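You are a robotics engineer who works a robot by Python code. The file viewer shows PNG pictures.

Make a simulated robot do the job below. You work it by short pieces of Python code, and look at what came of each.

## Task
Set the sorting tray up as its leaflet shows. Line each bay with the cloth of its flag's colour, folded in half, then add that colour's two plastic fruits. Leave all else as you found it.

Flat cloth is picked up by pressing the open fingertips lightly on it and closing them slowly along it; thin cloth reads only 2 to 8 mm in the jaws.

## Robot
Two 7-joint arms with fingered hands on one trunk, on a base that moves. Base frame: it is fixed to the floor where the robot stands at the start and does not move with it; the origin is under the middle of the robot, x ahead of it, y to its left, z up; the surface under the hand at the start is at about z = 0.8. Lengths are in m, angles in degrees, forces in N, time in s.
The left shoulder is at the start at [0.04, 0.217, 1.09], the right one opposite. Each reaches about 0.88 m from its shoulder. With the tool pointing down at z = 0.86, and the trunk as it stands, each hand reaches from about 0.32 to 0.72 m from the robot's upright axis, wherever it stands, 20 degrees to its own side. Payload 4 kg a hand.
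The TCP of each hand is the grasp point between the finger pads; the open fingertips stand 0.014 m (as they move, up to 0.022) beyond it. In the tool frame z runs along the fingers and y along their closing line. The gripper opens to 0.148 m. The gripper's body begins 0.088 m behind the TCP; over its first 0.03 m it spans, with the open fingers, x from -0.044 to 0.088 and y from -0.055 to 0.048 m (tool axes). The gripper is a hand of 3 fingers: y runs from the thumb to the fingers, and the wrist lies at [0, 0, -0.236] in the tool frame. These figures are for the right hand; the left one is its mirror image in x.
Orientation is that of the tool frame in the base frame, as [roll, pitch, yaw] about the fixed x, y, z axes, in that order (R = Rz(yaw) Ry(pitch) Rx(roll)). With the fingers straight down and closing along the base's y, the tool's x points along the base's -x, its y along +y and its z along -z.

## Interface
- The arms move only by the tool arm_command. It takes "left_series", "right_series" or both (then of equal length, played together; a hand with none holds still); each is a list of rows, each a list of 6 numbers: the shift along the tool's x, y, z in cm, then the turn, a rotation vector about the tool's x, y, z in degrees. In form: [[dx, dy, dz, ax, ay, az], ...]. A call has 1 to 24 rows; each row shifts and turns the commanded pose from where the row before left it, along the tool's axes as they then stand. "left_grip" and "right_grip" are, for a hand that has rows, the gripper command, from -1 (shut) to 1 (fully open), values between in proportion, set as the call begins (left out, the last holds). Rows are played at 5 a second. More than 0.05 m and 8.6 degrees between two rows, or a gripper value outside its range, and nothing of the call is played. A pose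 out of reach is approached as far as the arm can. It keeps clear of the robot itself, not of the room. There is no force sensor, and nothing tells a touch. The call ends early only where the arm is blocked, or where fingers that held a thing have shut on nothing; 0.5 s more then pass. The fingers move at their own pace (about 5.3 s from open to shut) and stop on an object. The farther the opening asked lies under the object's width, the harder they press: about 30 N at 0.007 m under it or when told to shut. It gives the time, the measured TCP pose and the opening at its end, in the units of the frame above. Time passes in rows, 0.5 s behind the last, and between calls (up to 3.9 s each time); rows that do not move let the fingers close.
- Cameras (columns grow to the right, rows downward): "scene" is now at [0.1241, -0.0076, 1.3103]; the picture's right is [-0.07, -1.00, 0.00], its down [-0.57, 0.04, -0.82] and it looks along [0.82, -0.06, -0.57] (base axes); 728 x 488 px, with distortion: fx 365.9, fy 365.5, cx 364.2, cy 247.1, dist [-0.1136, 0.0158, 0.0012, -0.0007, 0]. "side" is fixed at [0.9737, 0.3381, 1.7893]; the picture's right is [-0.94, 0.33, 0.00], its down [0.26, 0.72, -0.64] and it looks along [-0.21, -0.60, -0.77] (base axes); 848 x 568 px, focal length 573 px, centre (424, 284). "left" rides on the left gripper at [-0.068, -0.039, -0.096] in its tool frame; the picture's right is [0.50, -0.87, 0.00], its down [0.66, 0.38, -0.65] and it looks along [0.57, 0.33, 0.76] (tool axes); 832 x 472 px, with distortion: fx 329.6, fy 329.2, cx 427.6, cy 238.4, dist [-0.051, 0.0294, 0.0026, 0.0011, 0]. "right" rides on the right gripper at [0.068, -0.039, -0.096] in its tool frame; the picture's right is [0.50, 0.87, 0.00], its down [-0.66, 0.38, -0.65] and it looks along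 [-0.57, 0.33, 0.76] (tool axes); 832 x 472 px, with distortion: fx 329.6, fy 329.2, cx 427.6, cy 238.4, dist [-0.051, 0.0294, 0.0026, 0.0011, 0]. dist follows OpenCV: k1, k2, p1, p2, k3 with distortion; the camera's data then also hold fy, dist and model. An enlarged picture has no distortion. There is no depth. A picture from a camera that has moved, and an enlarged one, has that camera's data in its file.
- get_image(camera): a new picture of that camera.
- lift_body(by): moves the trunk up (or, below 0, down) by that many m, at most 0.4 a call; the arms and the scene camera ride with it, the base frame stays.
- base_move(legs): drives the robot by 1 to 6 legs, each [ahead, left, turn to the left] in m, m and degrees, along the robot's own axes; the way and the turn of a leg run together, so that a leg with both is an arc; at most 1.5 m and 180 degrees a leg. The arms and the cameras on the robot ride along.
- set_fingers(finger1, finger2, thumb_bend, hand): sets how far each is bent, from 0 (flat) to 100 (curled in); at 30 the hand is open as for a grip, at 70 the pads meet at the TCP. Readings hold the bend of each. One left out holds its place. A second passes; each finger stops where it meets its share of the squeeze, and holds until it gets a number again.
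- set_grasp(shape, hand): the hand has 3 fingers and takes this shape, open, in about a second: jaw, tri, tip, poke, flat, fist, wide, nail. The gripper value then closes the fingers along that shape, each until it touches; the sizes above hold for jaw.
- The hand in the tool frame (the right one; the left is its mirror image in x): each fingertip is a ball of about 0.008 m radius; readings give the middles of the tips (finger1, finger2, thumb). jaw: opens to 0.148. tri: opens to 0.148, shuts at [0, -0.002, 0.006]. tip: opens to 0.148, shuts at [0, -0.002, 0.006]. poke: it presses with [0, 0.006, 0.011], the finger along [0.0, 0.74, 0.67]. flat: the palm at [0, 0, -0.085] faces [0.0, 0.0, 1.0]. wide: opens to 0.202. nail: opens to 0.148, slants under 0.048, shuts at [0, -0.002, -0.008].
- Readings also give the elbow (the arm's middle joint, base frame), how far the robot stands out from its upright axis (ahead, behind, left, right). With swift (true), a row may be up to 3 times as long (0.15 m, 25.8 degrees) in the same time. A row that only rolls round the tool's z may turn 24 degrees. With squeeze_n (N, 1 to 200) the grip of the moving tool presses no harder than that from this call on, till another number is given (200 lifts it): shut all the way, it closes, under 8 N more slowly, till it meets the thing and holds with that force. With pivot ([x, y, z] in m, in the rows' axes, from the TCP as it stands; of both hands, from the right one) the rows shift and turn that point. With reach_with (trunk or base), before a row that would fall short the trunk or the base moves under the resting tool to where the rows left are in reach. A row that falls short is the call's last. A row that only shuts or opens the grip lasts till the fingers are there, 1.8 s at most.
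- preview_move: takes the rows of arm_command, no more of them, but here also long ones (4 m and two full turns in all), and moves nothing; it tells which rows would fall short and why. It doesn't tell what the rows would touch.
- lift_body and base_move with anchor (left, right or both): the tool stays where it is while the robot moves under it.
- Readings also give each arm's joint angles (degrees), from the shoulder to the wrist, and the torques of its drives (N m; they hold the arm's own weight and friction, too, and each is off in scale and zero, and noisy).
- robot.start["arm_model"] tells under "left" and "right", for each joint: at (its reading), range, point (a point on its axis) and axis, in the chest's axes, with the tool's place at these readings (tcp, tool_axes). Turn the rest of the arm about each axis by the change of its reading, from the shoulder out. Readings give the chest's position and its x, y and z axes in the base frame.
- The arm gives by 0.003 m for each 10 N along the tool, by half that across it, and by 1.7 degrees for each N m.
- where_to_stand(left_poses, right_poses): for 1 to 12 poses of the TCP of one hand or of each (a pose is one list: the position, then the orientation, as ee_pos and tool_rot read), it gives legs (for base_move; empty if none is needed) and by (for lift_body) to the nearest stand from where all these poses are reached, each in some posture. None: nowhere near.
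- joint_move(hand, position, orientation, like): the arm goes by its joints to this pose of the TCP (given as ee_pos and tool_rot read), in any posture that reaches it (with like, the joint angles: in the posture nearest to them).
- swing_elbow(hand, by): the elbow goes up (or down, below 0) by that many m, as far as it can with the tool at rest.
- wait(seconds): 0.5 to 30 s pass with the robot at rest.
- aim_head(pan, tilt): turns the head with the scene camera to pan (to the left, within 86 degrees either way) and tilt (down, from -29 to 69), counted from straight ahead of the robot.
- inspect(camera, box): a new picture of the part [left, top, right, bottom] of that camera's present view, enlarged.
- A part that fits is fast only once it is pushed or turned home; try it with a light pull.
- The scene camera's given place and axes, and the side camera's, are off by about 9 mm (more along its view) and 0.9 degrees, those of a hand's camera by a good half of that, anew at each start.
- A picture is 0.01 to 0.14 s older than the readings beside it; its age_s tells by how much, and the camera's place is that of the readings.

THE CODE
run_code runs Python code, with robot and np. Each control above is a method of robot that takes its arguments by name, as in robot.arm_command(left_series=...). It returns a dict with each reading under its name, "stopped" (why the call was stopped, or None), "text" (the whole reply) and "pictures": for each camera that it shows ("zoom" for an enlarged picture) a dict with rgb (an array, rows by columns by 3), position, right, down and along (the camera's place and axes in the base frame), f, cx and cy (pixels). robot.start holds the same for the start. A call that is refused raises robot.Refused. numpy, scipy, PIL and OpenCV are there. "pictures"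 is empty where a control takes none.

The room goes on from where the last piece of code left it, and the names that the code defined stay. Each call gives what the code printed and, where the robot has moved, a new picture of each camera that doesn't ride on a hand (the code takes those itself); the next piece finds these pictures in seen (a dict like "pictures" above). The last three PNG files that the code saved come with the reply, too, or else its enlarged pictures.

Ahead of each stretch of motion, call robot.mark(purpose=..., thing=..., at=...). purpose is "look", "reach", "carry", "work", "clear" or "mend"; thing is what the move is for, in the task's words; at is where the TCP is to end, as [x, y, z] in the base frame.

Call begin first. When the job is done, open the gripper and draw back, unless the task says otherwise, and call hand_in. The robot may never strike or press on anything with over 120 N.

Request:
begin()

```text
The code runs in /workdir/runs/start0.
t: 0.0
left_ee_pos: [0.427, 0.1487, 0.9952]
left_tool_rot: [-180.0, -0.1, -180.0]
left_opening: 0.1478
left_shape: jaw
left_bend: [30.0, 30.0, 30.0]
left_fingertips: [[-0.0718, 0.0416, 0.006], [0.0713, 0.0403, 0.0053], [0.0005, -0.0816, 0.0061]]
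left_joint angles: [108.6, 36.6, -87.2, 112.5, -111.6, 119.6, -53.3]
left_joint torques: [15.37, -0.74, 6.12, -2.26, 0.04, 0.03, 0.0]
left_elbow: [0.334, 0.41, 1.19]
right_ee_pos: [0.4149, -0.1807, 1.0492]
right_tool_rot: [-180.0, 0.0, -179.9]
right_opening: 0.1478
right_shape: jaw
right_bend: [30.0, 30.0, 30.0]
right_fingertips: [[0.0712, 0.0416, 0.0054], [-0.0712, 0.0404, 0.0062], [0.0003, -0.0823, 0.0061]]
right_joint angles: [108.9, 39.9, -77.1, 110.9, -118.5, 136.9, 114.5]
right_joint torques: [12.88, -0.46, 4.2, -2.08, -0.03, -0.03, 0.0]
right_elbow: [0.321, -0.428, 1.193]
trunk travel left (down, up): [-0.26, 0.246]
robot x, y, heading: [0.0025, -0.0006, -0.1]
stands out: [0.52, 0.28, 0.47, 0.5]
chest position: [0.0048, -0.0002, 1.0892]
chest axes: [[1.0, 0.0, -0.0044], [0.0, 1.0, 0.0001], [0.0044, -0.0001, 1.0]]
head pan, tilt: [-4.3, 34.8]
at 0 s; pictures: scene, side
```

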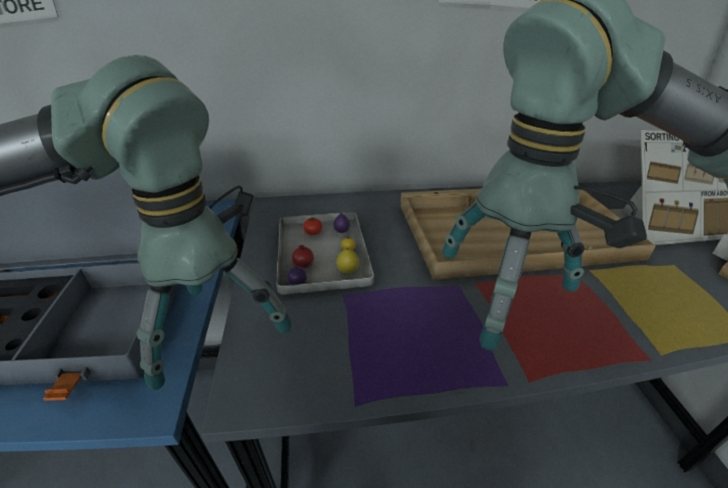

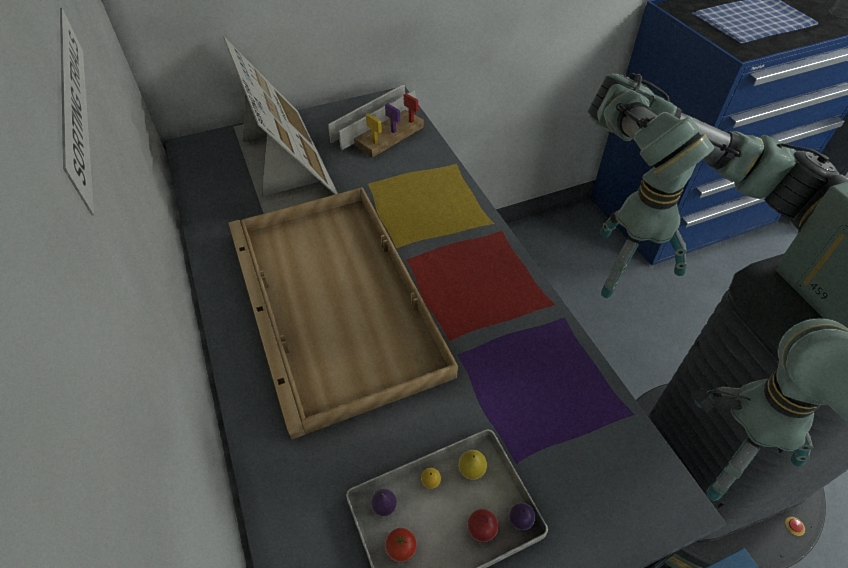

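```python
print(robot.start.keys())
from PIL import Image
def save(p,name): Image.fromarray(p['rgb'].astype('uint8')).save(name)
r=robot.inspect(camera='scene',box=[618,120,728,260]); save(r['pictures']['zoom'],'a.png')
r=robot.inspect(camera='side',box=[310,70,450,170]); save(r['pictures']['zoom'],'b.png')
r=robot.inspect(camera='side',box=[200,170,480,450]); save(r['pictures']['zoom'],'c.png')
print(r['text'])
print(robot.start['arm_model'])
```

```text
dict_keys(['stopped', 'text', 't', 'left_ee_pos', 'left_tool_rot', 'left_opening', 'left_shape', 'left_bend', 'left_fingertips', 'left_joint angles', 'left_joint torques', 'left_elbow', 'right_ee_pos', 'right_tool_rot', 'right_opening', 'right_shape', 'right_bend', 'right_fingertips', 'right_joint angles', 'right_joint torques', 'right_elbow', 'trunk travel left (down, up)', 'robot x, y, heading', 'stands out', 'chest position', 'chest axes', 'head pan, tilt', 'pictures', 'arm_model'])
2.03 times; it has an f, cx and cy of its own
{'left': {'at': [108.55, 36.65, -87.22, 112.48, -111.62, 119.57, -53.28], 'range': [[-66.0, 170.0], [-23.0, 147.0], [-147.0, 147.0], [2.0, 144.0], [-164.0, 164.0], [-164.0, 164.0], [-172.0, 172.0]], 'point': [[0.0352, 0.1466, 0.001], [0.0352, 0.2167, 0.001], [0.1184, 0.2821, 0.0293], [0.3291, 0.4107, 0.1025], [0.3757, 0.3319, 0.1232], [0.4167, 0.1489, 0.1462], [0.417, 0.1489, 0.0912]], 'axis': [[0.0, -1.0, 0.0001], [-0.3224, 0.0001, 0.9466], [-0.7595, -0.597, -0.2586], [0.3494, -0.0391, -0.9362], [-0.2166, 0.9687, -0.1213], [0.514, 0.6944, 0.5037], [-0.0067, 0.0, 1.0]], 'slides': [False, False, False, False, False, False, False], 'tcp': [0.4182, 0.1489, -0.0895], 'tool_axes': [[-1.0, -0.0005, -0.0067], [-0.0004, 1.0, 0.0], [0.0067, 0.0, -1.0]]}, 'right': {'at': [108.93, 39.86, -77.1, 110.91,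 -118.46, 136.89, 114.53], 'range': [[-66.0, 170.0], [-23.0, 147.0], [-147.0, 147.0], [2.0, 144.0], [-164.0, 164.0], [-164.0, 164.0], [-172.0, 172.0]], 'point': [[0.0352, -0.1463, 0.001], [0.0352, -0.2164, 0.001], [0.1146, -0.2866, 0.0287], [0.3155, -0.428, 0.1057], [0.3613, -0.3555, 0.1438], [0.4036, -0.1802, 0.2002], [0.4041, -0.1803, 0.1452]], 'axis': [[0.0, -1.0, 0.0001], [0.3286, -0.0001, -0.9445], [0.725, -0.6409, 0.2524], [-0.4555, -0.1713, 0.8736], [0.2239, 0.9277, 0.2986], [-0.356, 0.7872, -0.5036], [0.0084, -0.0006, -1.0]], 'slides': [False, False, False, False, False, False, False], 'tcp': [0.4056, -0.1804, -0.0355], 'tool_axes': [[-1.0, -0.0009, -0.0084], [-0.0009, 1.0, -0.0006], [0.0084, -0.0006, -1.0]]}}
at 0 s; pictures: a.png, b.png, c.png
```

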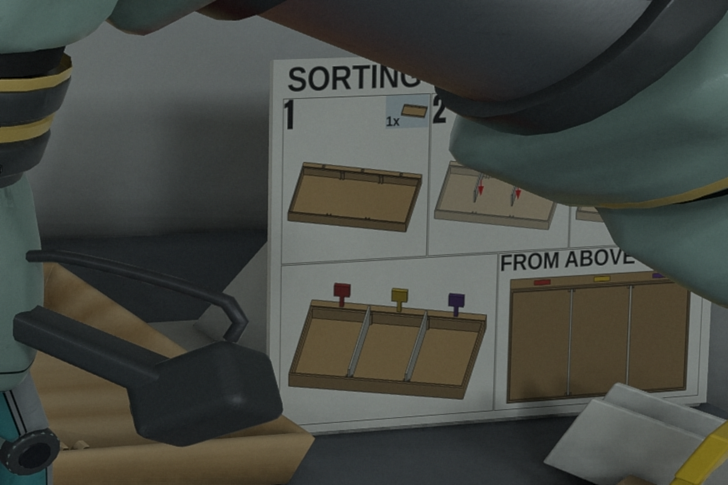

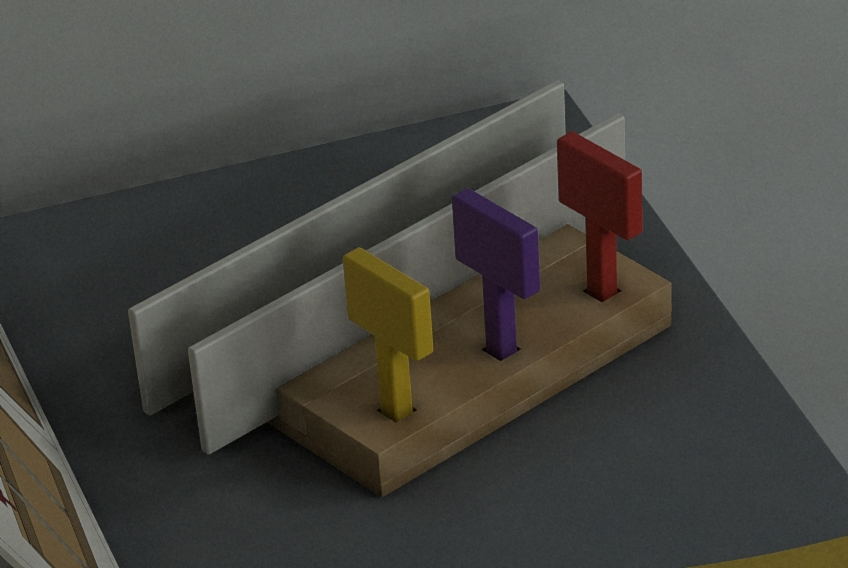

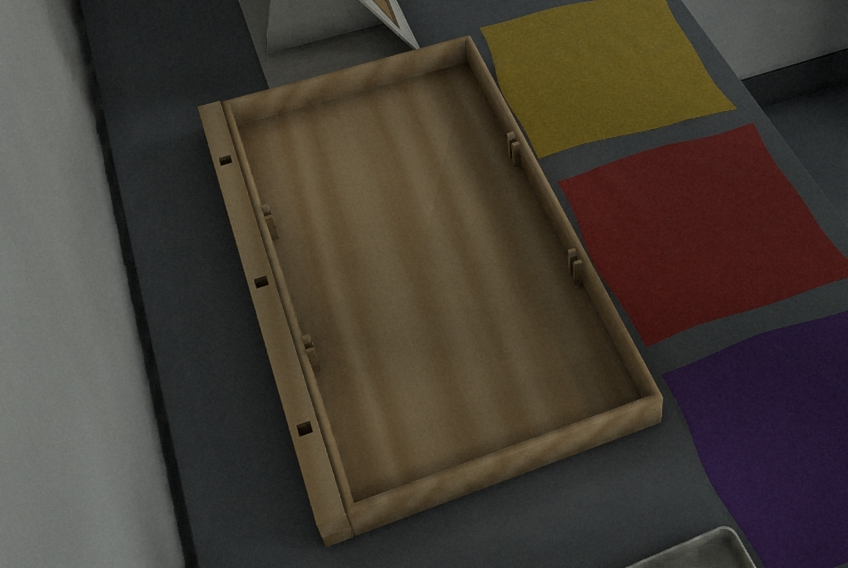

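```python
r=robot.inspect(camera='side',box=[210,30,350,200]); save(r['pictures']['zoom'],'a.png')
r=robot.get_image(camera='right'); save(r['pictures']['right'],'b.png'); print({k:v for k,v in r['pictures']['right'].items() if k!='rgb'})
r=robot.get_image(camera='left'); save(r['pictures']['left'],'c.png')
for k,p in robot.start['pictures'].items(): print(k,{k:v for k,v in p.items() if k!='rgb'})
```

```text
{'position': array([ 0.3467, -0.2189,  1.1452]), 'right': array([-4.993e-01,  8.665e-01,  1.000e-04]), 'down': array([0.6565, 0.3781, 0.6527]), 'along': array([ 0.5655,  0.326 , -0.7576]), 'f': 329.6, 'cx': 427.6, 'cy': 238.4, 'fy': 329.2, 'dist': array([-0.051 ,  0.0294,  0.0026,  0.0011,  0.    ]), 'model': 'radial', 'age_s': 0.029}
scene {'position': array([ 0.1241, -0.0076,  1.3103]), 'right': array([-7.480e-02, -9.972e-01,  2.000e-04]), 'down': array([-0.5729,  0.0428, -0.8185]), 'along': array([ 0.8162, -0.0613, -0.5745]), 'f': 365.9, 'cx': 364.2, 'cy': 247.1, 'fy': 365.5, 'dist': array([-0.1136,  0.0158,  0.0012, -0.0007,  0.    ]), 'model': 'radial', 'age_s': 0.023}
right {'position': array([ 0.3467, -0.2189,  1.1452]), 'right': array([-4.993e-01,  8.665e-01,  1.000e-04]), 'down': array([0.6565, 0.3781, 0.6527]), 'along': array([ 0.5655,  0.326 , -0.7576]), 'f': 329.6, 'cx': 427.6, 'cy': 238.4, 'fy': 329.2, 'dist': array([-0.051 ,  0.0294,  0.0026,  0.0011,  0.    ]), 'model': 'radial', 'age_s': 0.029}
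left {'position': array([0.4951, 0.1101, 1.0904]), 'right': array([-0.5011, -0.8654,  0.0019]), 'down': array([-0.6528,  0.3795,  0.6556]), 'along': array([-0.5681,  0.3273, -0.7551]), 'f': 329.6, 'cx': 427.6, 'cy': 238.4, 'fy': 329.2, 'dist': array([-0.051 ,  0.0294,  0.0026,  0.0011,  0.    ]), 'model': 'radial', 'age_s': 0.016}
side {'position': array([0.9737, 0.3381, 1.7893]), 'right': array([-0.9426,  0.334 ,  0.    ]), 'down': array([ 0.2563,  0.7234, -0.6411]), 'along': array([-0.2141, -0.6043, -0.7675]), 'f': 573.3, 'cx': 424.0, 'cy': 284.0, 'age_s': 0.111}
at 0 s; pictures: a.png, b.png, c.png
```

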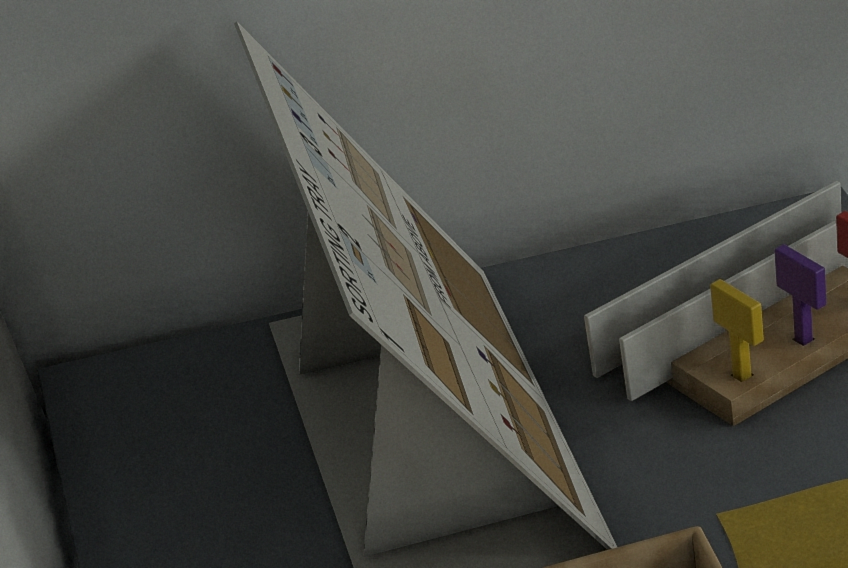

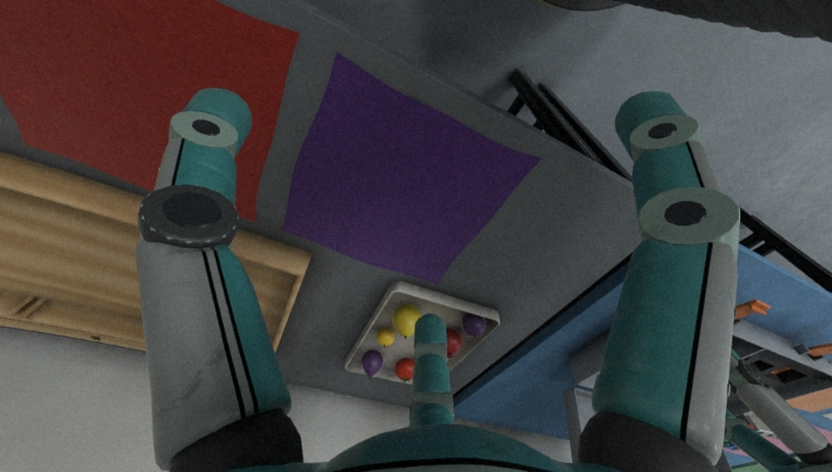

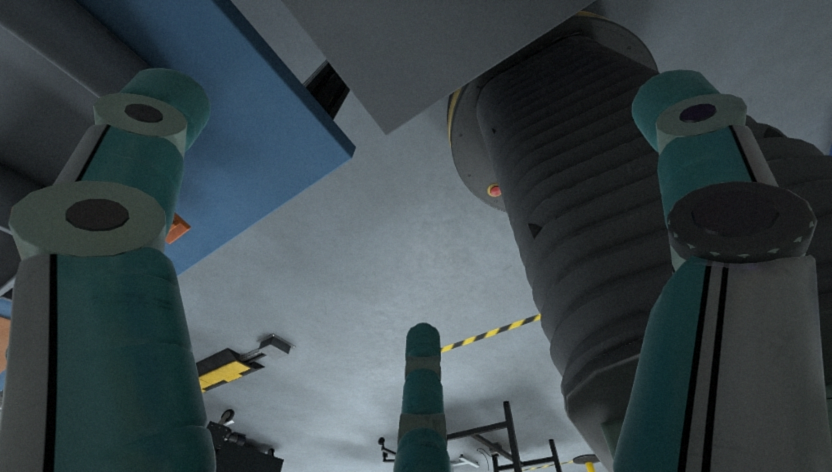

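```python
import cv2
from scipy.spatial.transform import Rotation as Rot
np.set_printoptions(precision=4,suppress=True,linewidth=150)
def ray(p,u,v):
    f=p['f']; fy=p.get('fy',f)
    if p.get('dist') is not None and np.any(np.array(p['dist'])!=0):
        K=np.array([[f,0,p['cx']],[0,fy,p['cy']],[0,0,1.]])
        x,y=cv2.undistortPointsIter(np.array([[[u,v]]],float),K,np.array(p['dist'],float),None,None,(cv2.TERM_CRITERIA_COUNT|cv2.TERM_CRITERIA_EPS,100,1e-10))[0,0]
    else: x,y=(u-p['cx'])/f,(v-p['cy'])/fy
    d=np.array(p['right'])*x+np.array(p['down'])*y+np.array(p['along'])
    return np.array(p['position'],float),d/np.linalg.norm(d)
def onz(p,u,v,z):
    o,d=ray(p,u,v); return o+d*(z-o[2])/d[2]
def proj(p,X):
    X=np.atleast_2d(np.array(X,float))-np.array(p['position'])
    c=np.stack([X@np.array(p['right']),X@np.array(p['down']),X@np.array(p['along'])],1)
    f=p['f']; fy=p.get('fy',f)
    K=np.array([[f,0,p['cx']],[0,fy,p['cy']],[0,0,1.]])
    d=np.array(p['dist'],float) if p.get('dist') is not None else np.zeros(5)
    return cv2.projectPoints(c,np.zeros(3),np.zeros(3),K,d)[0][:,0]
def tri(*obs):
    A=np.zeros((3,3));b=np.zeros(3);rs=[]
    for p,u,v in obs:
        o,d=ray(p,u,v);M=np.eye(3)-np.outer(d,d);A+=M;b+=M@o;rs.append((o,M))
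    X=np.linalg.solve(A,b)
    return X,[round(float(np.linalg.norm(M@(X-o))),4) for o,M in rs]
S0=robot.start['pictures']['scene'];D0=robot.start['pictures']['side'];R0=robot.start['pictures']['right']
pts={'purple nearL':((355,406),(634,414),(541,157)),'purple nearR':((508,385),(566,318),(337,53)),'purple farL':((343,295),(515,461),(440,284)),'purple farR':((460,285),(459,354),(283,229)),
'red nearL':((529,381),(555,304),(299,32))}
for k,(a,b,c) in pts.items():
    print(k,tri((S0,*a),(D0,*b)),tri((S0,*a),(D0,*b),(R0,*c)),tri((D0,*b),(R0,*c)))
for k,a,b in [('red nearR',(651,360),(502,231)),('red farL',(476,284),(448,340)),('yel nearL',(661,355),(493,224)),('yel farL',(590,270),(397,248)),('yel farR',(675,265),(369,183)),('tray nearL top',(432,264),(457,364)),('tray farL top',(401,193),(289,433)),('tray nearR top',(655,245),(364,188))]:
    print(k,tri((S0,*a),(D0,*b)))
for k,b in [('rack',(375,157)),('rack2',(424,128)),('leafL',(337,194)),('tablecorner',(724,523)),('table far right',(164,139)),('table near right',(407,86))]:
    print(k,onz(D0,*b,0.8))
```

```text
purple nearL (array([ 0.4303, -0.0121,  0.7981]), [0.005, 0.005]) (array([ 0.4316, -0.0137,  0.7955]), [0.0036, 0.0067, 0.0034]) (array([ 0.4306, -0.0117,  0.7929]), [0.0048, 0.0048])
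purple nearR (array([ 0.4419, -0.2569,  0.801 ]), [0.0067, 0.0067]) (array([ 0.4435, -0.2579,  0.8012]), [0.0057, 0.0079, 0.0032]) (array([ 0.444 , -0.2556,  0.7989]), [0.0052, 0.0052])
purple farL (array([ 0.6821, -0.0024,  0.798 ]), [0.0037, 0.0037]) (array([ 0.6818, -0.003 ,  0.7965]), [0.004, 0.0037, 0.0014]) (array([ 0.6812, -0.0014,  0.794 ]), [0.0016, 0.0016])
purple farR (array([ 0.6917, -0.2494,  0.7984]), [0.006, 0.006]) (array([ 0.6914, -0.2498,  0.7976]), [0.0062, 0.0059, 0.0009]) (array([ 0.6915, -0.2478,  0.7943]), [0.0027, 0.0027])
red nearL (array([ 0.4461, -0.2969,  0.8006]), [0.0048, 0.0048]) (array([ 0.4464, -0.2965,  0.801 ]), [0.005, 0.0047, 0.0006]) (array([ 0.4466, -0.2949,  0.7983]), [0.0021, 0.0021])
red nearR (array([ 0.4593, -0.5439,  0.7983]), [0.0049, 0.0049])
red farL (array([ 0.699 , -0.2903,  0.7931]), [0.004, 0.004])
yel nearL (array([ 0.4688, -0.5758,  0.7956]), [0.0045, 0.0045])
yel farL (array([ 0.7187, -0.5767,  0.7965]), [0.0047, 0.0047])
yel farR (array([ 0.7169, -0.8232,  0.7978]), [0.0029, 0.0029])
tray nearL top (array([ 0.7168, -0.1955,  0.8428]), [0.0009, 0.0009])
tray farL top (array([ 1.0505, -0.1753,  0.837 ]), [0.0079, 0.0079])
tray nearR top (array([ 0.7447, -0.7601,  0.8411]), [0.004, 0.004])
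rack [ 0.6727 -0.9163  0.8   ]
rack2 [ 0.5002 -0.9983  0.8   ]
leafL [ 0.8086 -0.8021  0.8   ]
tablecorner [0.3996 0.2158 0.8   ]
table far right [ 1.2165 -1.196   0.8   ]
table near right [ 0.4761 -1.2272  0.8   ]
at 0 s; pictures: none, as the robot has not moved
```

```python
for k,b,z in [('cab corner',(648,266),0),('cab corner2',(596,205),0),('wall foot',(500,222),0),('wall foot2',(596,198),0),('cabtop',(737,64),0.85)]:
    print(k,onz(D0,*b,z))
for k,b in [('legR foot',(686,470)),('legR',(720,435)),('legL',(285,487))]:
    print(k,onz(S0,*b,0.0))
L0=robot.start['pictures']['left']
def draw(p,pts,col=(255,0,0),scale=1,img=None,r=1):
    im=img if img is not None else cv2.resize(np.ascontiguousarray(p['rgb']).astype('uint8'),None,fx=scale,fy=scale,interpolation=cv2.INTER_CUBIC)
    for u,v in proj(p,pts):
        if abs(u)<5000 and abs(v)<5000: cv2.circle(im,(int(round((u+.5)*scale-.5)),int(round((v+.5)*scale-.5))),r,col,-1)
    return im
def bright(a,g=0.6): return (255*(np.asarray(a)/255.)**g).astype('uint8')
th=np.linspace(0,2*np.pi,90)
def circ(r,z): return np.c_[r*np.cos(th),r*np.sin(th),np.full_like(th,z)]
for nm,p in (('a',D0),('b',L0)):
    im=bright(p['rgb']).copy()
    draw(p,circ(0.15,0.8),(255,0,0),img=im); draw(p,circ(0.15,0.3),(0,255,0),img=im); draw(p,circ(0.28,0.2),(0,0,255),img=im)
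    Image.fromarray(im).save(nm+'.png')
r=robot.inspect(camera='scene',box=[160,330,728,488]); Image.fromarray(bright(r['pictures']['zoom']['rgb'])).save('c.png')
```

```text
cab corner [-0.4399 -0.8506  0.    ]
cab corner2 [-0.4285 -1.2526  0.    ]
wall foot [ 0.0337 -1.2977  0.    ]
wall foot2 [-0.4532 -1.2947 -0.    ]
cabtop [-0.516  -0.9219  0.85  ]
legR foot [ 0.5069 -1.2014  0.    ]
legR [ 0.6017 -1.449   0.    ]
legL [0.6246 0.2175 0.    ]
at 0 s; pictures: a.png, b.png, c.png
```

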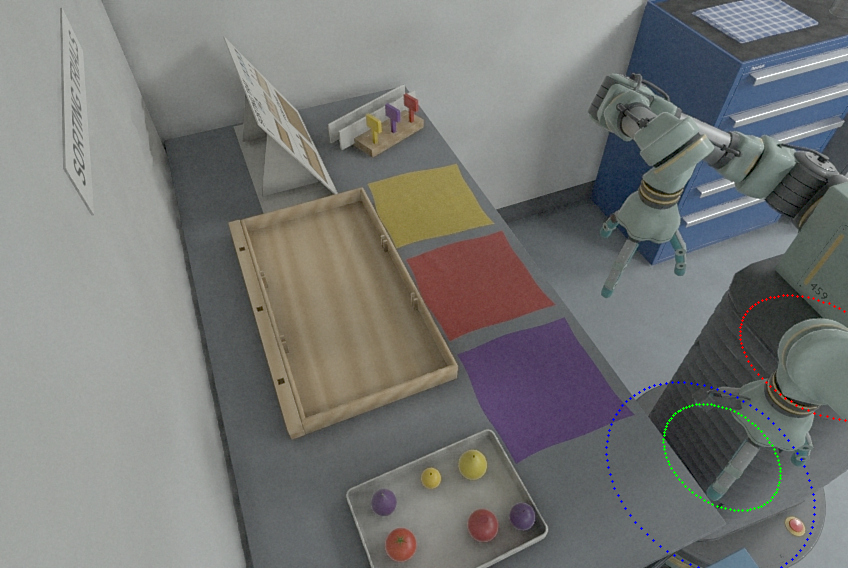

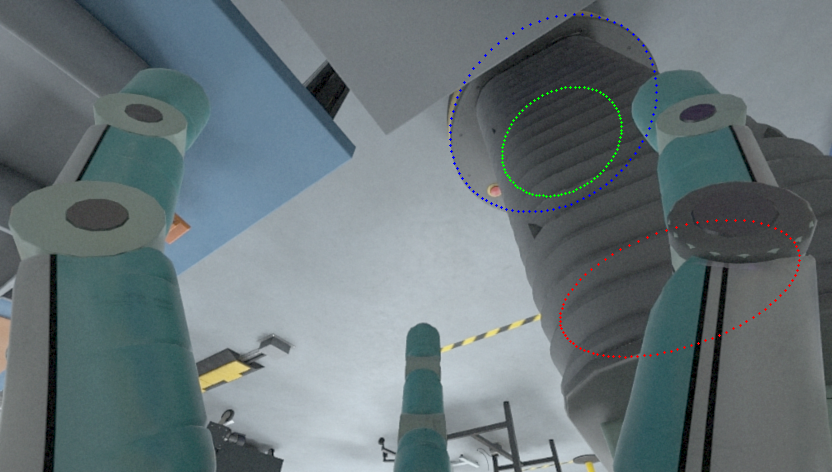

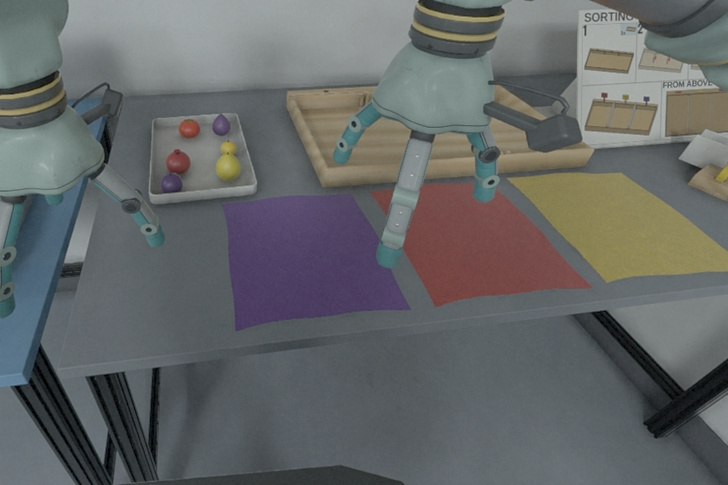

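```python
Z=r['pictures']['zoom']
print({k:v for k,v in Z.items() if k!='rgb'})
for z in (0.8,0.85,0.9,0.95):
    print(z,onz(Z,340,465,z),onz(Z,403,483,z),onz(Z,130,483,z),'|',onz(D0,738,272,z),onz(D0,729,297,z),onz(D0,778,256,z))
print('edge',[onz(D0,u,v,0.8) for u,v in [(724,523),(640,408),(558,298),(496,213),(440,133)]])
print('edge',[onz(Z,u,v,0.797) for u,v in [(57,366),(300,337),(500,314),(720,289)]])
r=robot.inspect(camera='side',box=[620,180,848,440]); Z2=r['pictures']['zoom'];Image.fromarray(bright(Z2['rgb'],0.5)).save('a.png')
r=robot.inspect(camera='side',box=[440,300,650,480]); Image.fromarray(bright(r['pictures']['zoom']['rgb'],0.5)).save('b.png')
r=robot.inspect(camera='scene',box=[260,195,390,305]); ZF=r['pictures']['zoom'];Image.fromarray(bright(ZF['rgb'],0.7)).save('c.png')
```

```text
{'position': array([ 0.1241, -0.0076,  1.3103]), 'right': array([-0.0748, -0.9972,  0.0002]), 'down': array([-0.5729,  0.0428, -0.8185]), 'along': array([ 0.8162, -0.0613, -0.5745]), 'f': 403.6, 'cx': 246.1, 'cy': 151.6, 'age_s': 0.023}
0.8 [ 0.2734 -0.1173  0.8   ] [ 0.2538 -0.177   0.8   ] [0.2745 0.0991 0.8   ] | [ 0.0085 -0.2346  0.8   ] [ 0.0758 -0.1808  0.8   ] [-0.113  -0.2443  0.8   ]
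0.85 [ 0.2587 -0.1065  0.85  ] [ 0.2411 -0.1604  0.85  ] [0.2597 0.0887 0.85  ] | [ 0.0573 -0.2056  0.85  ] [ 0.1212 -0.1546  0.85  ] [-0.0581 -0.2149  0.85  ]
0.9 [ 0.2441 -0.0958  0.9   ] [ 0.2283 -0.1438  0.9   ] [0.245  0.0782 0.9   ] | [ 0.106  -0.1767  0.9   ] [ 0.1666 -0.1284  0.9   ] [-0.0031 -0.1854  0.9   ]
0.95 [ 0.2295 -0.085   0.95  ] [ 0.2156 -0.1272  0.95  ] [0.2303 0.0677 0.95  ] | [ 0.1548 -0.1477  0.95  ] [ 0.212  -0.1021  0.95  ] [ 0.0518 -0.156   0.95  ]
edge [array([0.3996, 0.2158, 0.8   ]), array([ 0.4128, -0.0134,  0.8   ]), array([ 0.4328, -0.3043,  0.8   ]), array([ 0.4501, -0.5992,  0.8   ]), array([ 0.4649, -0.96  ,  0.8   ])]
edge [array([0.4022, 0.2104, 0.797 ]), array([ 0.4174, -0.102 ,  0.797 ]), array([ 0.43  , -0.3889,  0.797 ]), array([ 0.4451, -0.7404,  0.797 ])]
at 0 s; pictures: a.png, b.png, c.png
```

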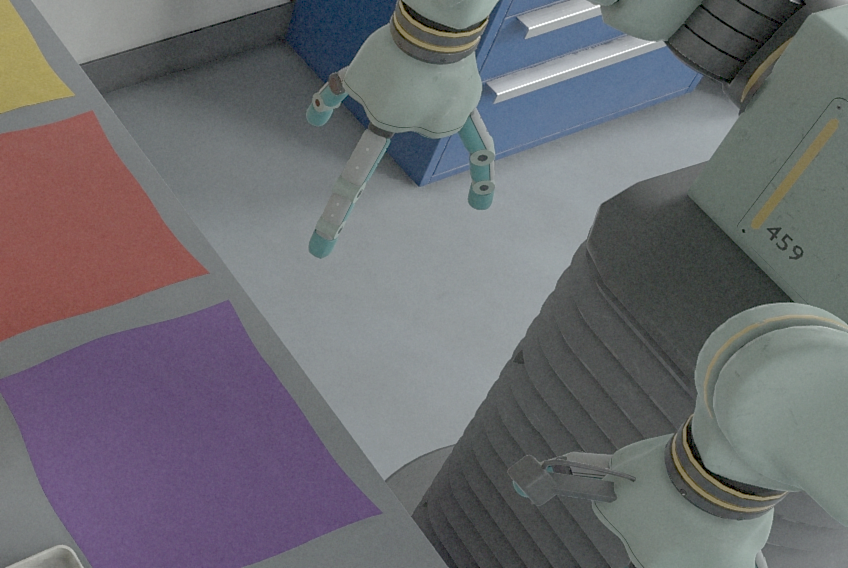

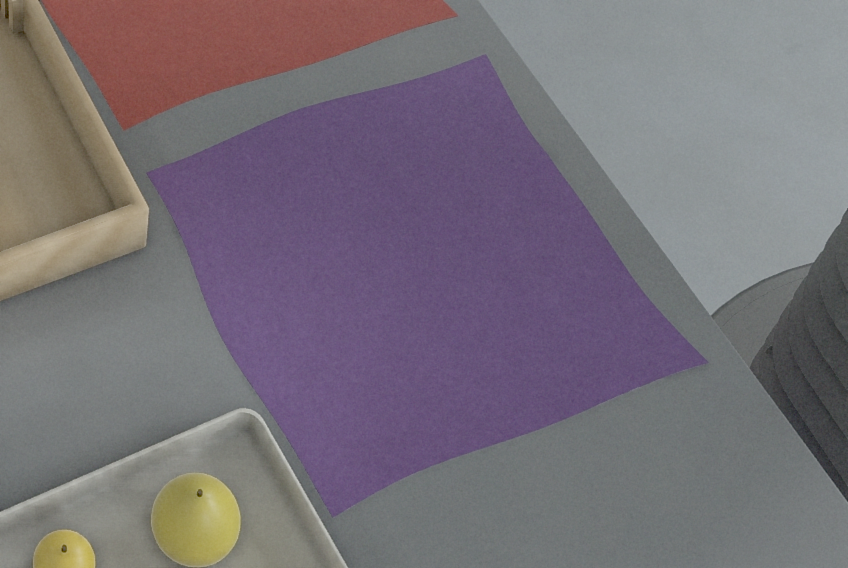

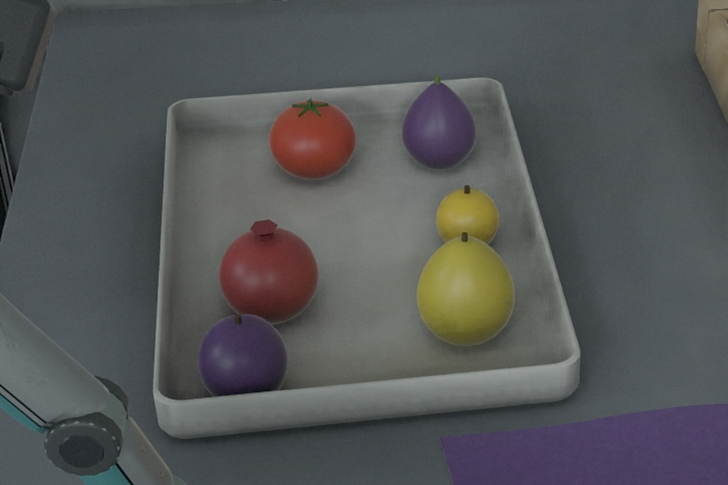

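```python
from scipy.optimize import least_squares
AM=robot.start['arm_model']
def Rz(a): return Rot.from_euler('z',a,degrees=True).as_matrix()
def eul(e): return Rot.from_euler('xyz',e,degrees=True).as_matrix()
def toeul(R): return Rot.from_matrix(R).as_euler('xyz',degrees=True)
def fk(h,q,allpts=False):
    m=AM[h];R=np.eye(3);t=np.zeros(3);P=[]
    for i in range(7):
        a=np.array(m['axis'][i]);a=a/np.linalg.norm(a);p=np.array(m['point'][i])
        P.append(R@p+t)
        Ri=Rot.from_rotvec(a*np.radians(q[i]-m['at'][i])).as_matrix()
        t=R@(p-Ri@p)+t;R=R@Ri
    T=R@np.array(m['tcp'])+t;RR=R@np.array(m['tool_axes']).T
    return (T,RR,np.array(P)) if allpts else (T,RR)
def ik(h,pos,R,base,q0=None,w=0.002):
    # base=(x,y,heading,chest z)
    Rb=Rz(base[2]);c=np.array([base[0],base[1],base[3]])
    p=Rb.T@(np.array(pos)-c);Rt=Rb.T@R
    m=AM[h];q0=np.array(m['at'] if q0 is None else q0,float);rg=np.array(m['range'])
    def f(q):
        T,RR=fk(h,q);return np.r_[(T-p)*100,Rot.from_matrix(Rt.T@RR).as_rotvec()*20,(q-q0)*w]
    s=least_squares(f,np.clip(q0,rg[:,0]+2.1,rg[:,1]-2.1),bounds=(rg[:,0]+2,rg[:,1]-2))
    e=f(s.x);return s.x,np.linalg.norm(e[:3])/100,np.degrees(np.linalg.norm(e[3:6])/20)
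# max reach
for q4 in (2,10,20,30,40,50,60):
    q=np.array(AM['left']['at']);q[3]=q4;T,RR,P=fk('left',q,True);print(q4,np.linalg.norm(P[5]-P[1]))
r=robot.inspect(camera='side',box=[310,70,450,170]); ZR=r['pictures']['zoom']
for k,(u,v),z in [('div1 far bottom',(207,454),.798),('div2 far bottom',(148,414),.798),('rack c1 bottom',(383,496),.798),('rack c2 bottom',(671,325),.798),('rack c3 bottom',(277,428),.798)]:
    print(k,onz(ZR,u,v,z))
def height(p,base,u,v):
    o,d=ray(p,u,v); s=np.dot(base[:2]-o[:2],d[:2])/np.dot(d[:2],d[:2]); return o+s*d
b=onz(ZR,207,454,.798);print('div top',height(ZR,b,196,349))
b=onz(ZR,383,496,.798);rt=height(ZR,b,381,455);print('rack top',rt)
for k,(u,v) in {'y':(397,412),'p':(502,352),'r':(602,293)}.items(): print(k,onz(ZR,u,v,rt[2]))
print('flag top',height(ZR,onz(ZR,397,412,rt[2]),387,272))
for z in (0.85,0.855,0.86):
    print(z,[onz(ZR,u,v,z) for u,v in [(195,348),(623,117),(134,310),(562,84)]])
r=robot.inspect(camera='side',box=[200,170,480,450]); ZT=r['pictures']['zoom']
for k,(u,v) in {'h1':(305,428),'h2':(261,282),'h3':(225,160),'s1far':(308,341),'s2far':(267,210),'s1near':(575,256),'s2near':(514,137),'nl':(662,397),'nr':(471,37),'fl':(327,530),'fr':(198,106)}.items(): print(k,onz(ZT,u,v,0.842))
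```

```text
2 0.6440941768470844
10 0.6459766342525859
20 0.6439847793143609
30 0.6371819657706629
40 0.6256229006128986
50 0.6094008389416593
60 0.5886473526917033
div1 far bottom [ 0.7508 -0.9803  0.798 ]
div2 far bottom [ 0.7705 -1.0216  0.798 ]
rack c1 bottom [ 0.6783 -0.9195  0.798 ]
rack c2 bottom [ 0.4994 -1.0051  0.798 ]
rack c3 bottom [ 0.7128 -0.989   0.798 ]
div top [ 0.7493 -0.98    0.8591]
rack top [ 0.6776 -0.9193  0.8223]
y [ 0.6607 -0.9493  0.8223]
p [ 0.5977 -0.9789  0.8223]
r [ 0.5348 -1.0097  0.8223]
flag top [ 0.6603 -0.9492  0.9012]
0.85 [array([ 0.7474, -0.9938,  0.85  ]), array([ 0.4867, -1.1163,  0.85  ]), array([ 0.7679, -1.0341,  0.85  ]), array([ 0.5068, -1.1571,  0.85  ])]
0.855 [array([ 0.7486, -0.9867,  0.855 ]), array([ 0.4893, -1.1086,  0.855 ]), array([ 0.769 , -1.0268,  0.855 ]), array([ 0.5093, -1.1491,  0.855 ])]
0.86 [array([ 0.7498, -0.9796,  0.86  ]), array([ 0.4918, -1.1008,  0.86  ]), array([ 0.7701, -1.0195,  0.86  ]), array([ 0.5118, -1.1412,  0.86  ])]
h1 [ 1.0427 -0.273   0.842 ]
h2 [ 1.0538 -0.458   0.842 ]
h3 [ 1.0642 -0.6437  0.842 ]
s1far [ 1.022  -0.3693  0.842 ]
s2far [ 1.032  -0.5538  0.842 ]
s1near [ 0.7397 -0.3829  0.842 ]
s2near [ 0.749  -0.5702  0.842 ]
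nl [ 0.7174 -0.1934  0.842 ]
nr [ 0.7486 -0.7529  0.842 ]
fl [ 1.0432 -0.1653  0.842 ]
fr [ 1.0816 -0.7416  0.842 ]
at 0 s; pictures: 012_zoom.png, 013_zoom.png
```

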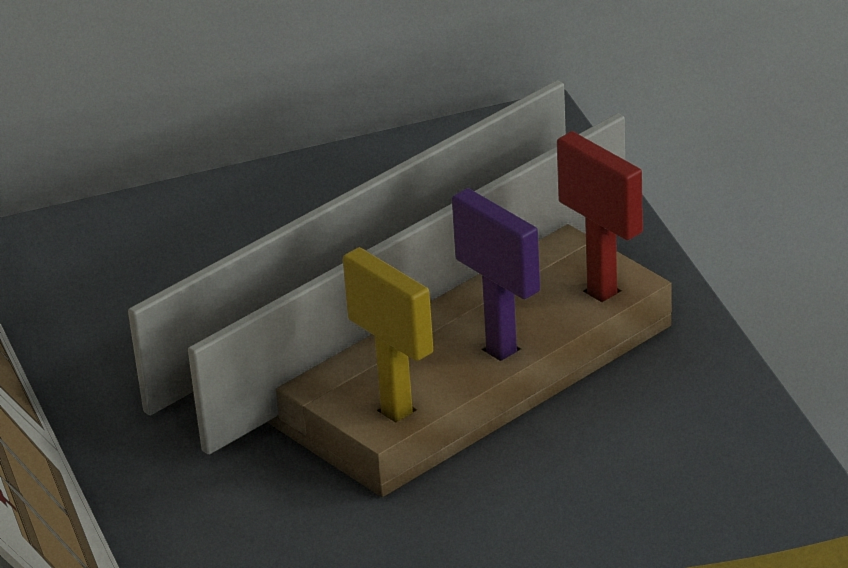

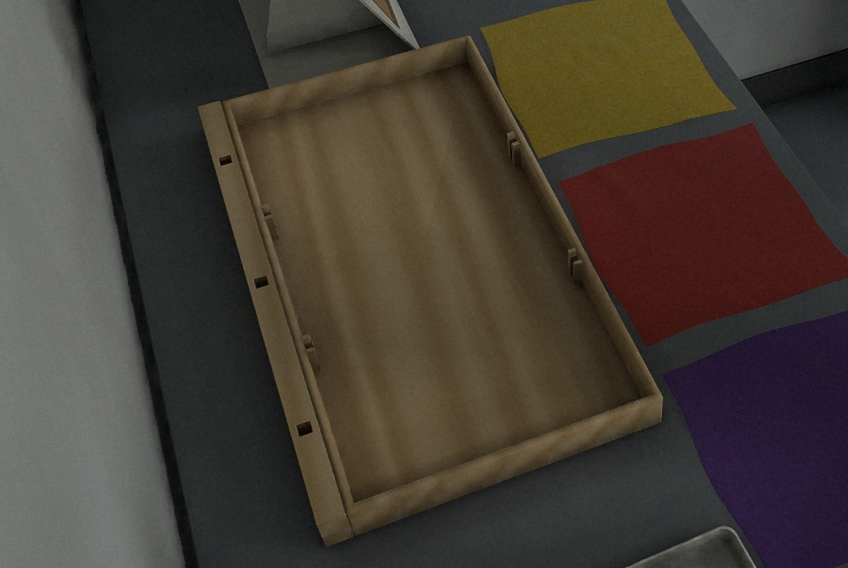

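```python
r=robot.inspect(camera='left',box=[430,0,832,472]); ZL=r['pictures']['zoom'];Image.fromarray(bright(ZL['rgb'],0.5)).save('a.png')
for u,v in [(478,100),(490,160),(510,215),(527,270),(545,330),(560,380),(566,412)]:
    o,d=ray(L0,u,v); s=(0.0-o[0])/d[0]; s2=(0.15-o[0])/d[0]; print(o+s*d,o+s2*d)
for u,v in [(600,205),(635,183),(708,161),(588,238),(600,280),(690,400)]: print(onz(Z2,u,v,0.96))
for u,v in [(588,238),(553,290),(515,352),(460,440),(416,505)]:
    o,d=ray(Z2,u,v); s2=(0.17-o[0])/d[0]; print(o+s2*d)
r=robot.inspect(camera='side',box=[660,330,848,568]); Z3=r['pictures']['zoom'];Image.fromarray(bright(Z3['rgb'],0.5)).save('b.png')
def Rdown(ydir):
    a=np.radians(ydir);y=np.array([np.cos(a),np.sin(a),0]);z=np.array([0,0,-1.]);return np.c_[np.cross(y,z),y,z]
base=(0.235,-0.47,-87,1.13)
for nm,p,yd in [('d1',(0.621,-1.04,0.845),115),('d2',(0.641,-1.08,0.845),115),('d2up',(0.641,-1.08,0.95),115),('s1',(0.881,-0.376,0.85),93),('s2',(0.89,-0.562,0.85),93),('fy',(0.661,-0.949,0.885),25),('fr',(0.535,-1.01,0.885),25),('h1',(1.043,-0.273,0.94),3),('h2',(1.054,-0.458,0.94),3),('h3',(1.064,-0.644,0.94),3)]:
    print(nm,*ik('left',p,Rdown(yd),base))
```

```text
[ 0.      0.1534 -0.3021] [0.15   0.1403 0.1198]
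[0.     0.1801 0.1999] [0.15   0.1589 0.4697]
[0.     0.1738 0.4771] [0.15   0.1545 0.6629]
[0.     0.1746 0.6528] [0.15   0.155  0.7854]
[0.     0.1757 0.7865] [0.15   0.1558 0.8786]
[0.     0.1762 0.8699] [0.15   0.1562 0.9367]
[0.    0.181 0.913] [0.15   0.1595 0.9668]
[ 0.174  -0.1404  0.96  ]
[ 0.1276 -0.1513  0.96  ]
[ 0.0474 -0.1512  0.96  ]
[ 0.2084 -0.1129  0.96  ]
[ 0.2287 -0.072   0.96  ]
[0.2403 0.0478 0.96  ]
[ 0.17   -0.1355  0.9183]
[ 0.17   -0.1368  0.8391]
[ 0.17   -0.1352  0.7372]
[ 0.17   -0.1336  0.5657]
[ 0.17   -0.1358  0.4079]
d1 [  81.8295   42.2356  -84.407    66.1714 -129.2886  106.5135   11.9326] 4.183382000036066e-06 0.002596046772375786
d2 [  84.1562   34.2213  -87.7978   45.2917 -125.276   104.0336    0.432 ] 9.839948382981988e-06 0.002296457145897216
d2up [  95.6383   34.1196  -91.8645   45.0675 -126.2215  115.9454   -5.6799] 1.0444544873330957e-05 0.0028748964108040605
s1 [  86.1392  145.      -99.6039  104.6349 -117.9559   93.1958  -68.4723] 2.086112192362431e-05 0.00778676248428559
s2 [  97.5511  122.0495 -100.7654  105.0432 -128.3848  105.4308  -49.7861] 5.275340153110711e-06 0.002130256708559584
fy [  93.7078   59.3173  -97.9186   90.1561 -120.2654  103.2337  -69.6443] 3.4373700273572176e-06 0.0010037074296833023
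fr [  91.6506   41.2899  -95.2255   83.5879 -120.8759  104.2333  -58.56  ] 3.975781253530104e-06 0.0008191139633934609
h1 [  60.263   135.3931  -99.3216   71.6256  -90.0157   72.6847 -170.    ] 0.02393111153186112 14.473199948481945
h2 [  52.2173  119.5705  -82.5604   63.9542  -90.1034   86.417  -170.    ] 0.008451910937494913 4.7199492740578455
h3 [  -2.0001  103.182   -25.8625   43.3993  -90.5799   96.2254 -170.    ] 0.0036188017274735745 1.7117235451000898
at 0 s; pictures: a.png, b.png
```

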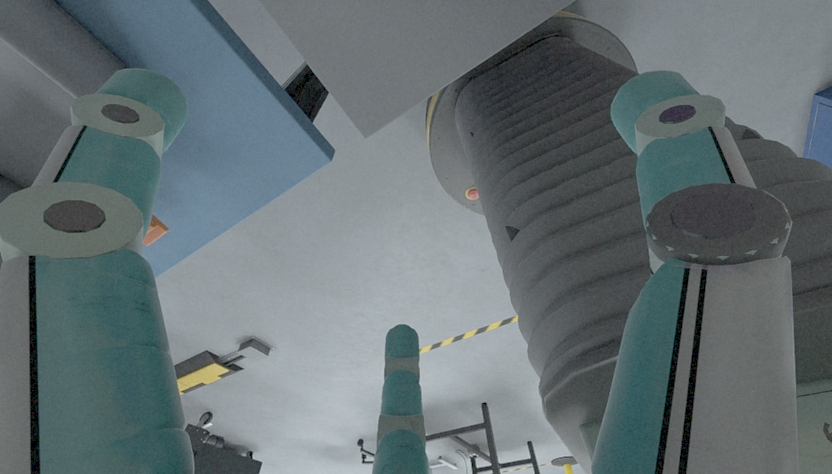

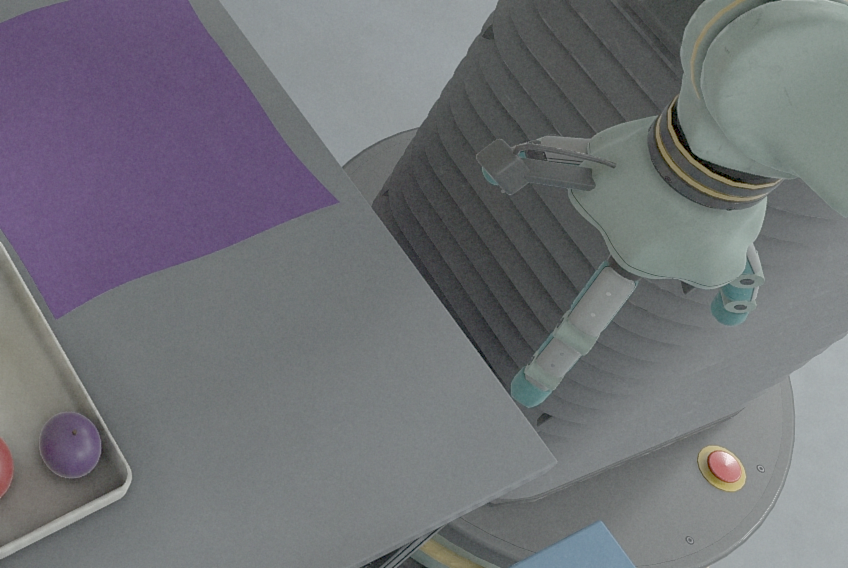

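```python
ST={}
def upd(r):
    for k,v in r.items():
        if k not in('pictures','text'): ST[k]=v
    if r.get('stopped'): print('STOPPED',r['stopped'])
    return r
upd(robot.start)
def show(h=None):
    ks=['t','robot x, y, heading','chest position']
    for hh in ([h] if h else ['left','right']): ks+=[hh+s for s in ('_ee_pos','_tool_rot','_opening','_joint angles','_elbow')]
    for k in ks: print(k,ST.get(k))
robot.mark(purpose='reach',thing='divider in the rack',at=[0.62,-1.04,0.95])
r=upd(robot.base_move(legs=[[0.14,-0.20,-80]]))
print(r['text'])
```

```text
t: 4.3
left_ee_pos: [0.1937, -0.6202, 0.9949]
left_tool_rot: [-180.0, -0.2, 99.1]
left_opening: 0.1478
left_shape: jaw
left_bend: [30.0, 30.0, 30.0]
left_fingertips: [[-0.0718, 0.0416, 0.006], [0.0713, 0.0403, 0.0053], [0.0005, -0.0816, 0.0061]]
left_joint angles: [108.5, 36.6, -87.3, 112.4, -111.6, 119.6, -53.4]
left_joint torques: [15.44, -0.72, 6.11, -2.02, -0.03, -0.02, -0.02]
left_elbow: [0.438, -0.487, 1.19]
right_ee_pos: [-0.1335, -0.6602, 1.0489]
right_tool_rot: [180.0, -0.1, 99.2]
right_opening: 0.1478
right_shape: jaw
right_bend: [30.0, 30.0, 30.0]
right_fingertips: [[0.0712, 0.0416, 0.0054], [-0.0712, 0.0404, 0.0062], [0.0003, -0.0823, 0.0061]]
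right_joint angles: [108.9, 39.9, -77.1, 110.8, -118.4, 136.9, 114.5]
right_joint torques: [12.83, -0.96, 4.13, -1.75, 0.01, 0.07, -0.03]
right_elbow: [-0.392, -0.606, 1.193]
trunk travel left (down, up): [-0.26, 0.246]
robot x, y, heading: [-0.0199, -0.2189, -81.0]
stands out: [0.52, 0.28, 0.47, 0.5]
chest position: [-0.0202, -0.2266, 1.0892]
chest axes: [[0.1582, -0.9874, -0.0046], [0.9874, 0.1582, 0.0004], [0.0003, -0.0046, 1.0]]
head pan, tilt: [-4.3, 34.8]
at 4 s; pictures: scene, side
```

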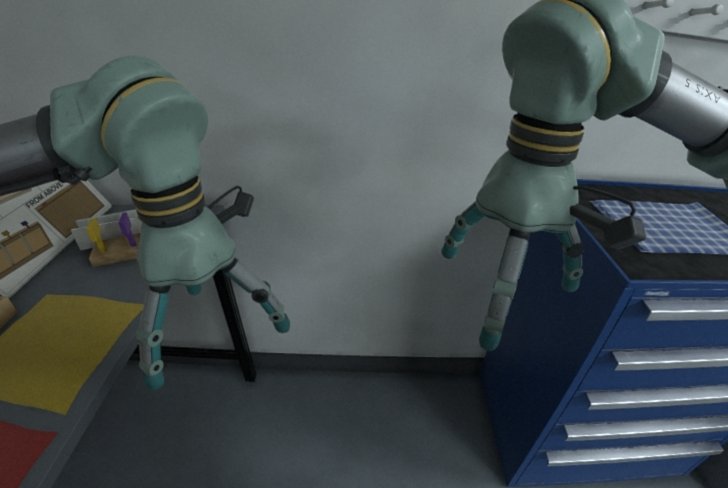

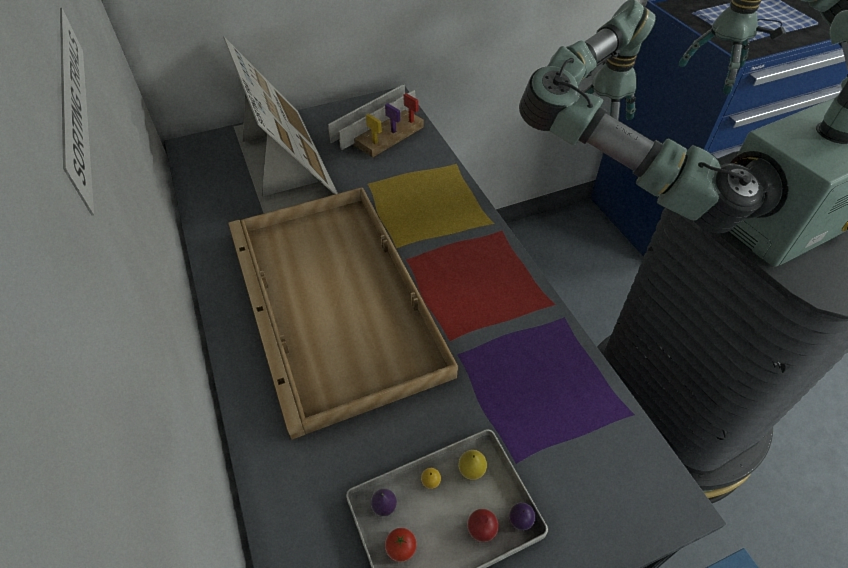

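```python
half=[(0.24,0.0),(0.24,0.05),(0.232,0.075),(0.21,0.115),(0.175,0.143),(0.128,0.156),(0,0.16),(-0.128,0.156)]
def colpts(b,z):
    P=np.array([(x,y,z) for x,y in half]+[(x,-y,z) for x,y in half]);return P@Rz(b[2]).T+[b[0],b[1],0]
r=robot.inspect(camera='side',box=[560,170,848,520]);p=r['pictures']['zoom'];im=bright(p['rgb'],0.5).copy()
b=ST['robot x, y, heading']
draw(p,colpts(b,0.96),(255,0,0),img=im,r=2);draw(p,colpts(b,0.8),(0,255,0),img=im,r=2);draw(p,colpts(b,0.3),(0,0,255),img=im,r=2)
Image.fromarray(im).save('a.png')
```

```text
at 4 s; pictures: a.png
```

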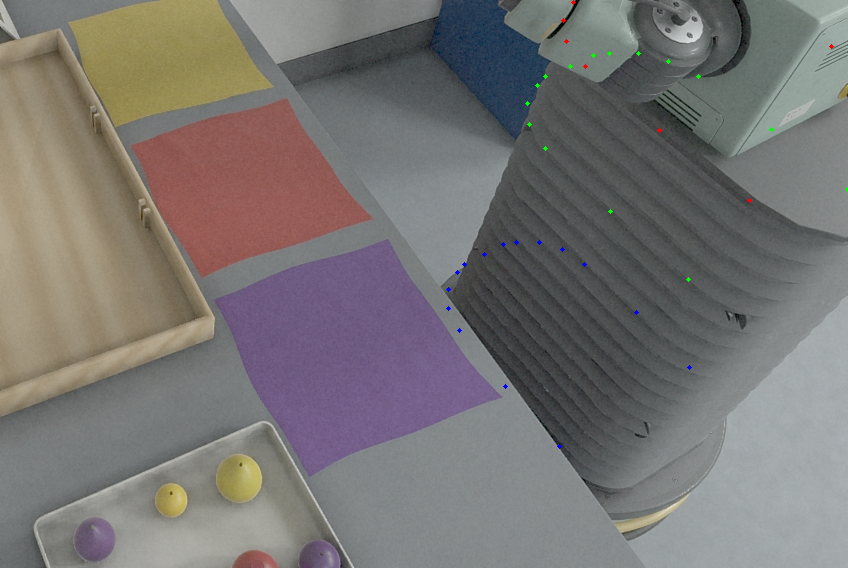

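```python
def leg_to(x,y,hd,frm=None):
    b=ST['robot x, y, heading'] if frm is None else frm
    dth=hd-b[2]; d=Rz(b[2]).T@np.array([x-b[0],y-b[1],0])
    a=np.radians(dth)
    if abs(a)>1e-4: d=Rz(-dth/2)@d*((a/2)/np.sin(a/2))
    return [float(d[0]),float(d[1]),float(dth)]
lg=leg_to(0.230,-0.486,-81);print(lg)
r=upd(robot.base_move(legs=[lg]))
robot.mark(purpose='look',thing='leaflet and rack',at=ST['left_ee_pos'])
r=upd(robot.aim_head(pan=58,tilt=36))
show()
```

```text
[0.302904528586515, 0.20503967070247925, 0.0]
t 8.9
robot x, y, heading [0.2286, -0.4969, -80.7]
chest position [0.2287, -0.497, 1.0892]
left_ee_pos [0.4436, -0.89, 0.995]
left_tool_rot [-180.0, -0.2, 99.3]
left_opening 0.1478
left_joint angles [108.5, 36.6, -87.3, 112.4, -111.6, 119.6, -53.4]
left_elbow [0.687, -0.756, 1.19]
right_ee_pos [0.1165, -0.9312, 1.0488]
right_tool_rot [180.0, -0.1, 99.3]
right_opening 0.1478
right_joint angles [108.9, 39.9, -77.1, 110.8, -118.5, 136.9, 114.5]
right_elbow [-0.143, -0.878, 1.193]
at 9 s; pictures: scene, side
```

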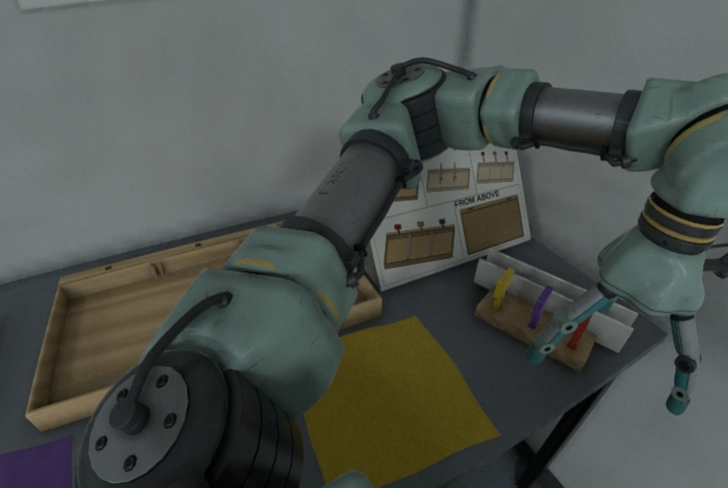

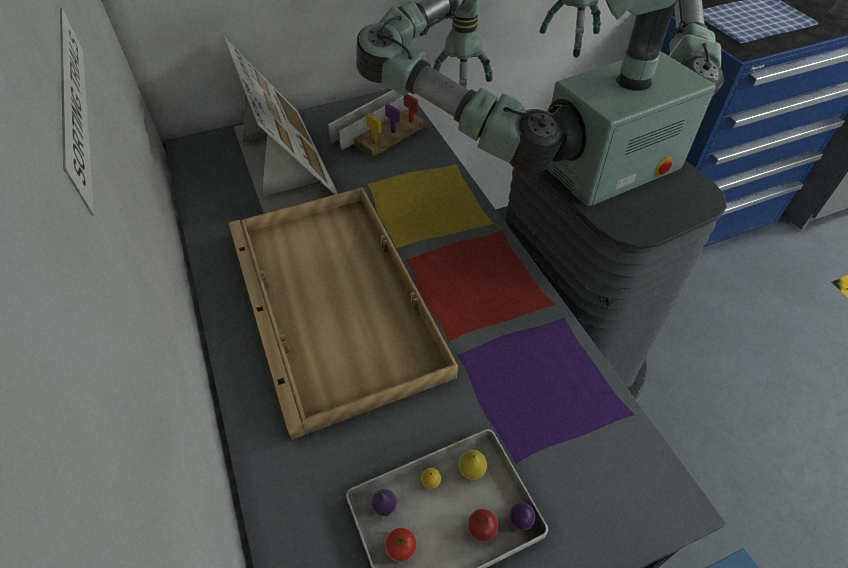

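```python
S1=seen['scene'];D1=seen['side']
def zoom(cam,box,name=None,g=0.7):
    p=robot.inspect(camera=cam,box=[float(x) for x in box])['pictures']['zoom']
    if name: Image.fromarray(bright(p['rgb'],g)).save(name+'.png')
    return p
def zoomat(cam,X,w,name=None,g=0.7,ref=None):
    ref=ref or robot.get_image(camera=cam)['pictures'][cam]
    u,v=proj(ref,X)[0];H,W=ref['rgb'].shape[:2];h=w*H/W
    u=np.clip(u,w/2,W-w/2);v=np.clip(v,h/2,H-h/2)
    return zoom(cam,[int(u-w/2),int(v-h/2),int(u+w/2),int(v+h/2)],name,g)
ZA=zoom('scene',[365,135,545,295],'a')
ZB=zoom('scene',[465,240,655,380],'b')
ZC=zoom('scene',[10,220,260,440],'c')
```

```text
at 9 s; pictures: a.png, b.png, c.png
```

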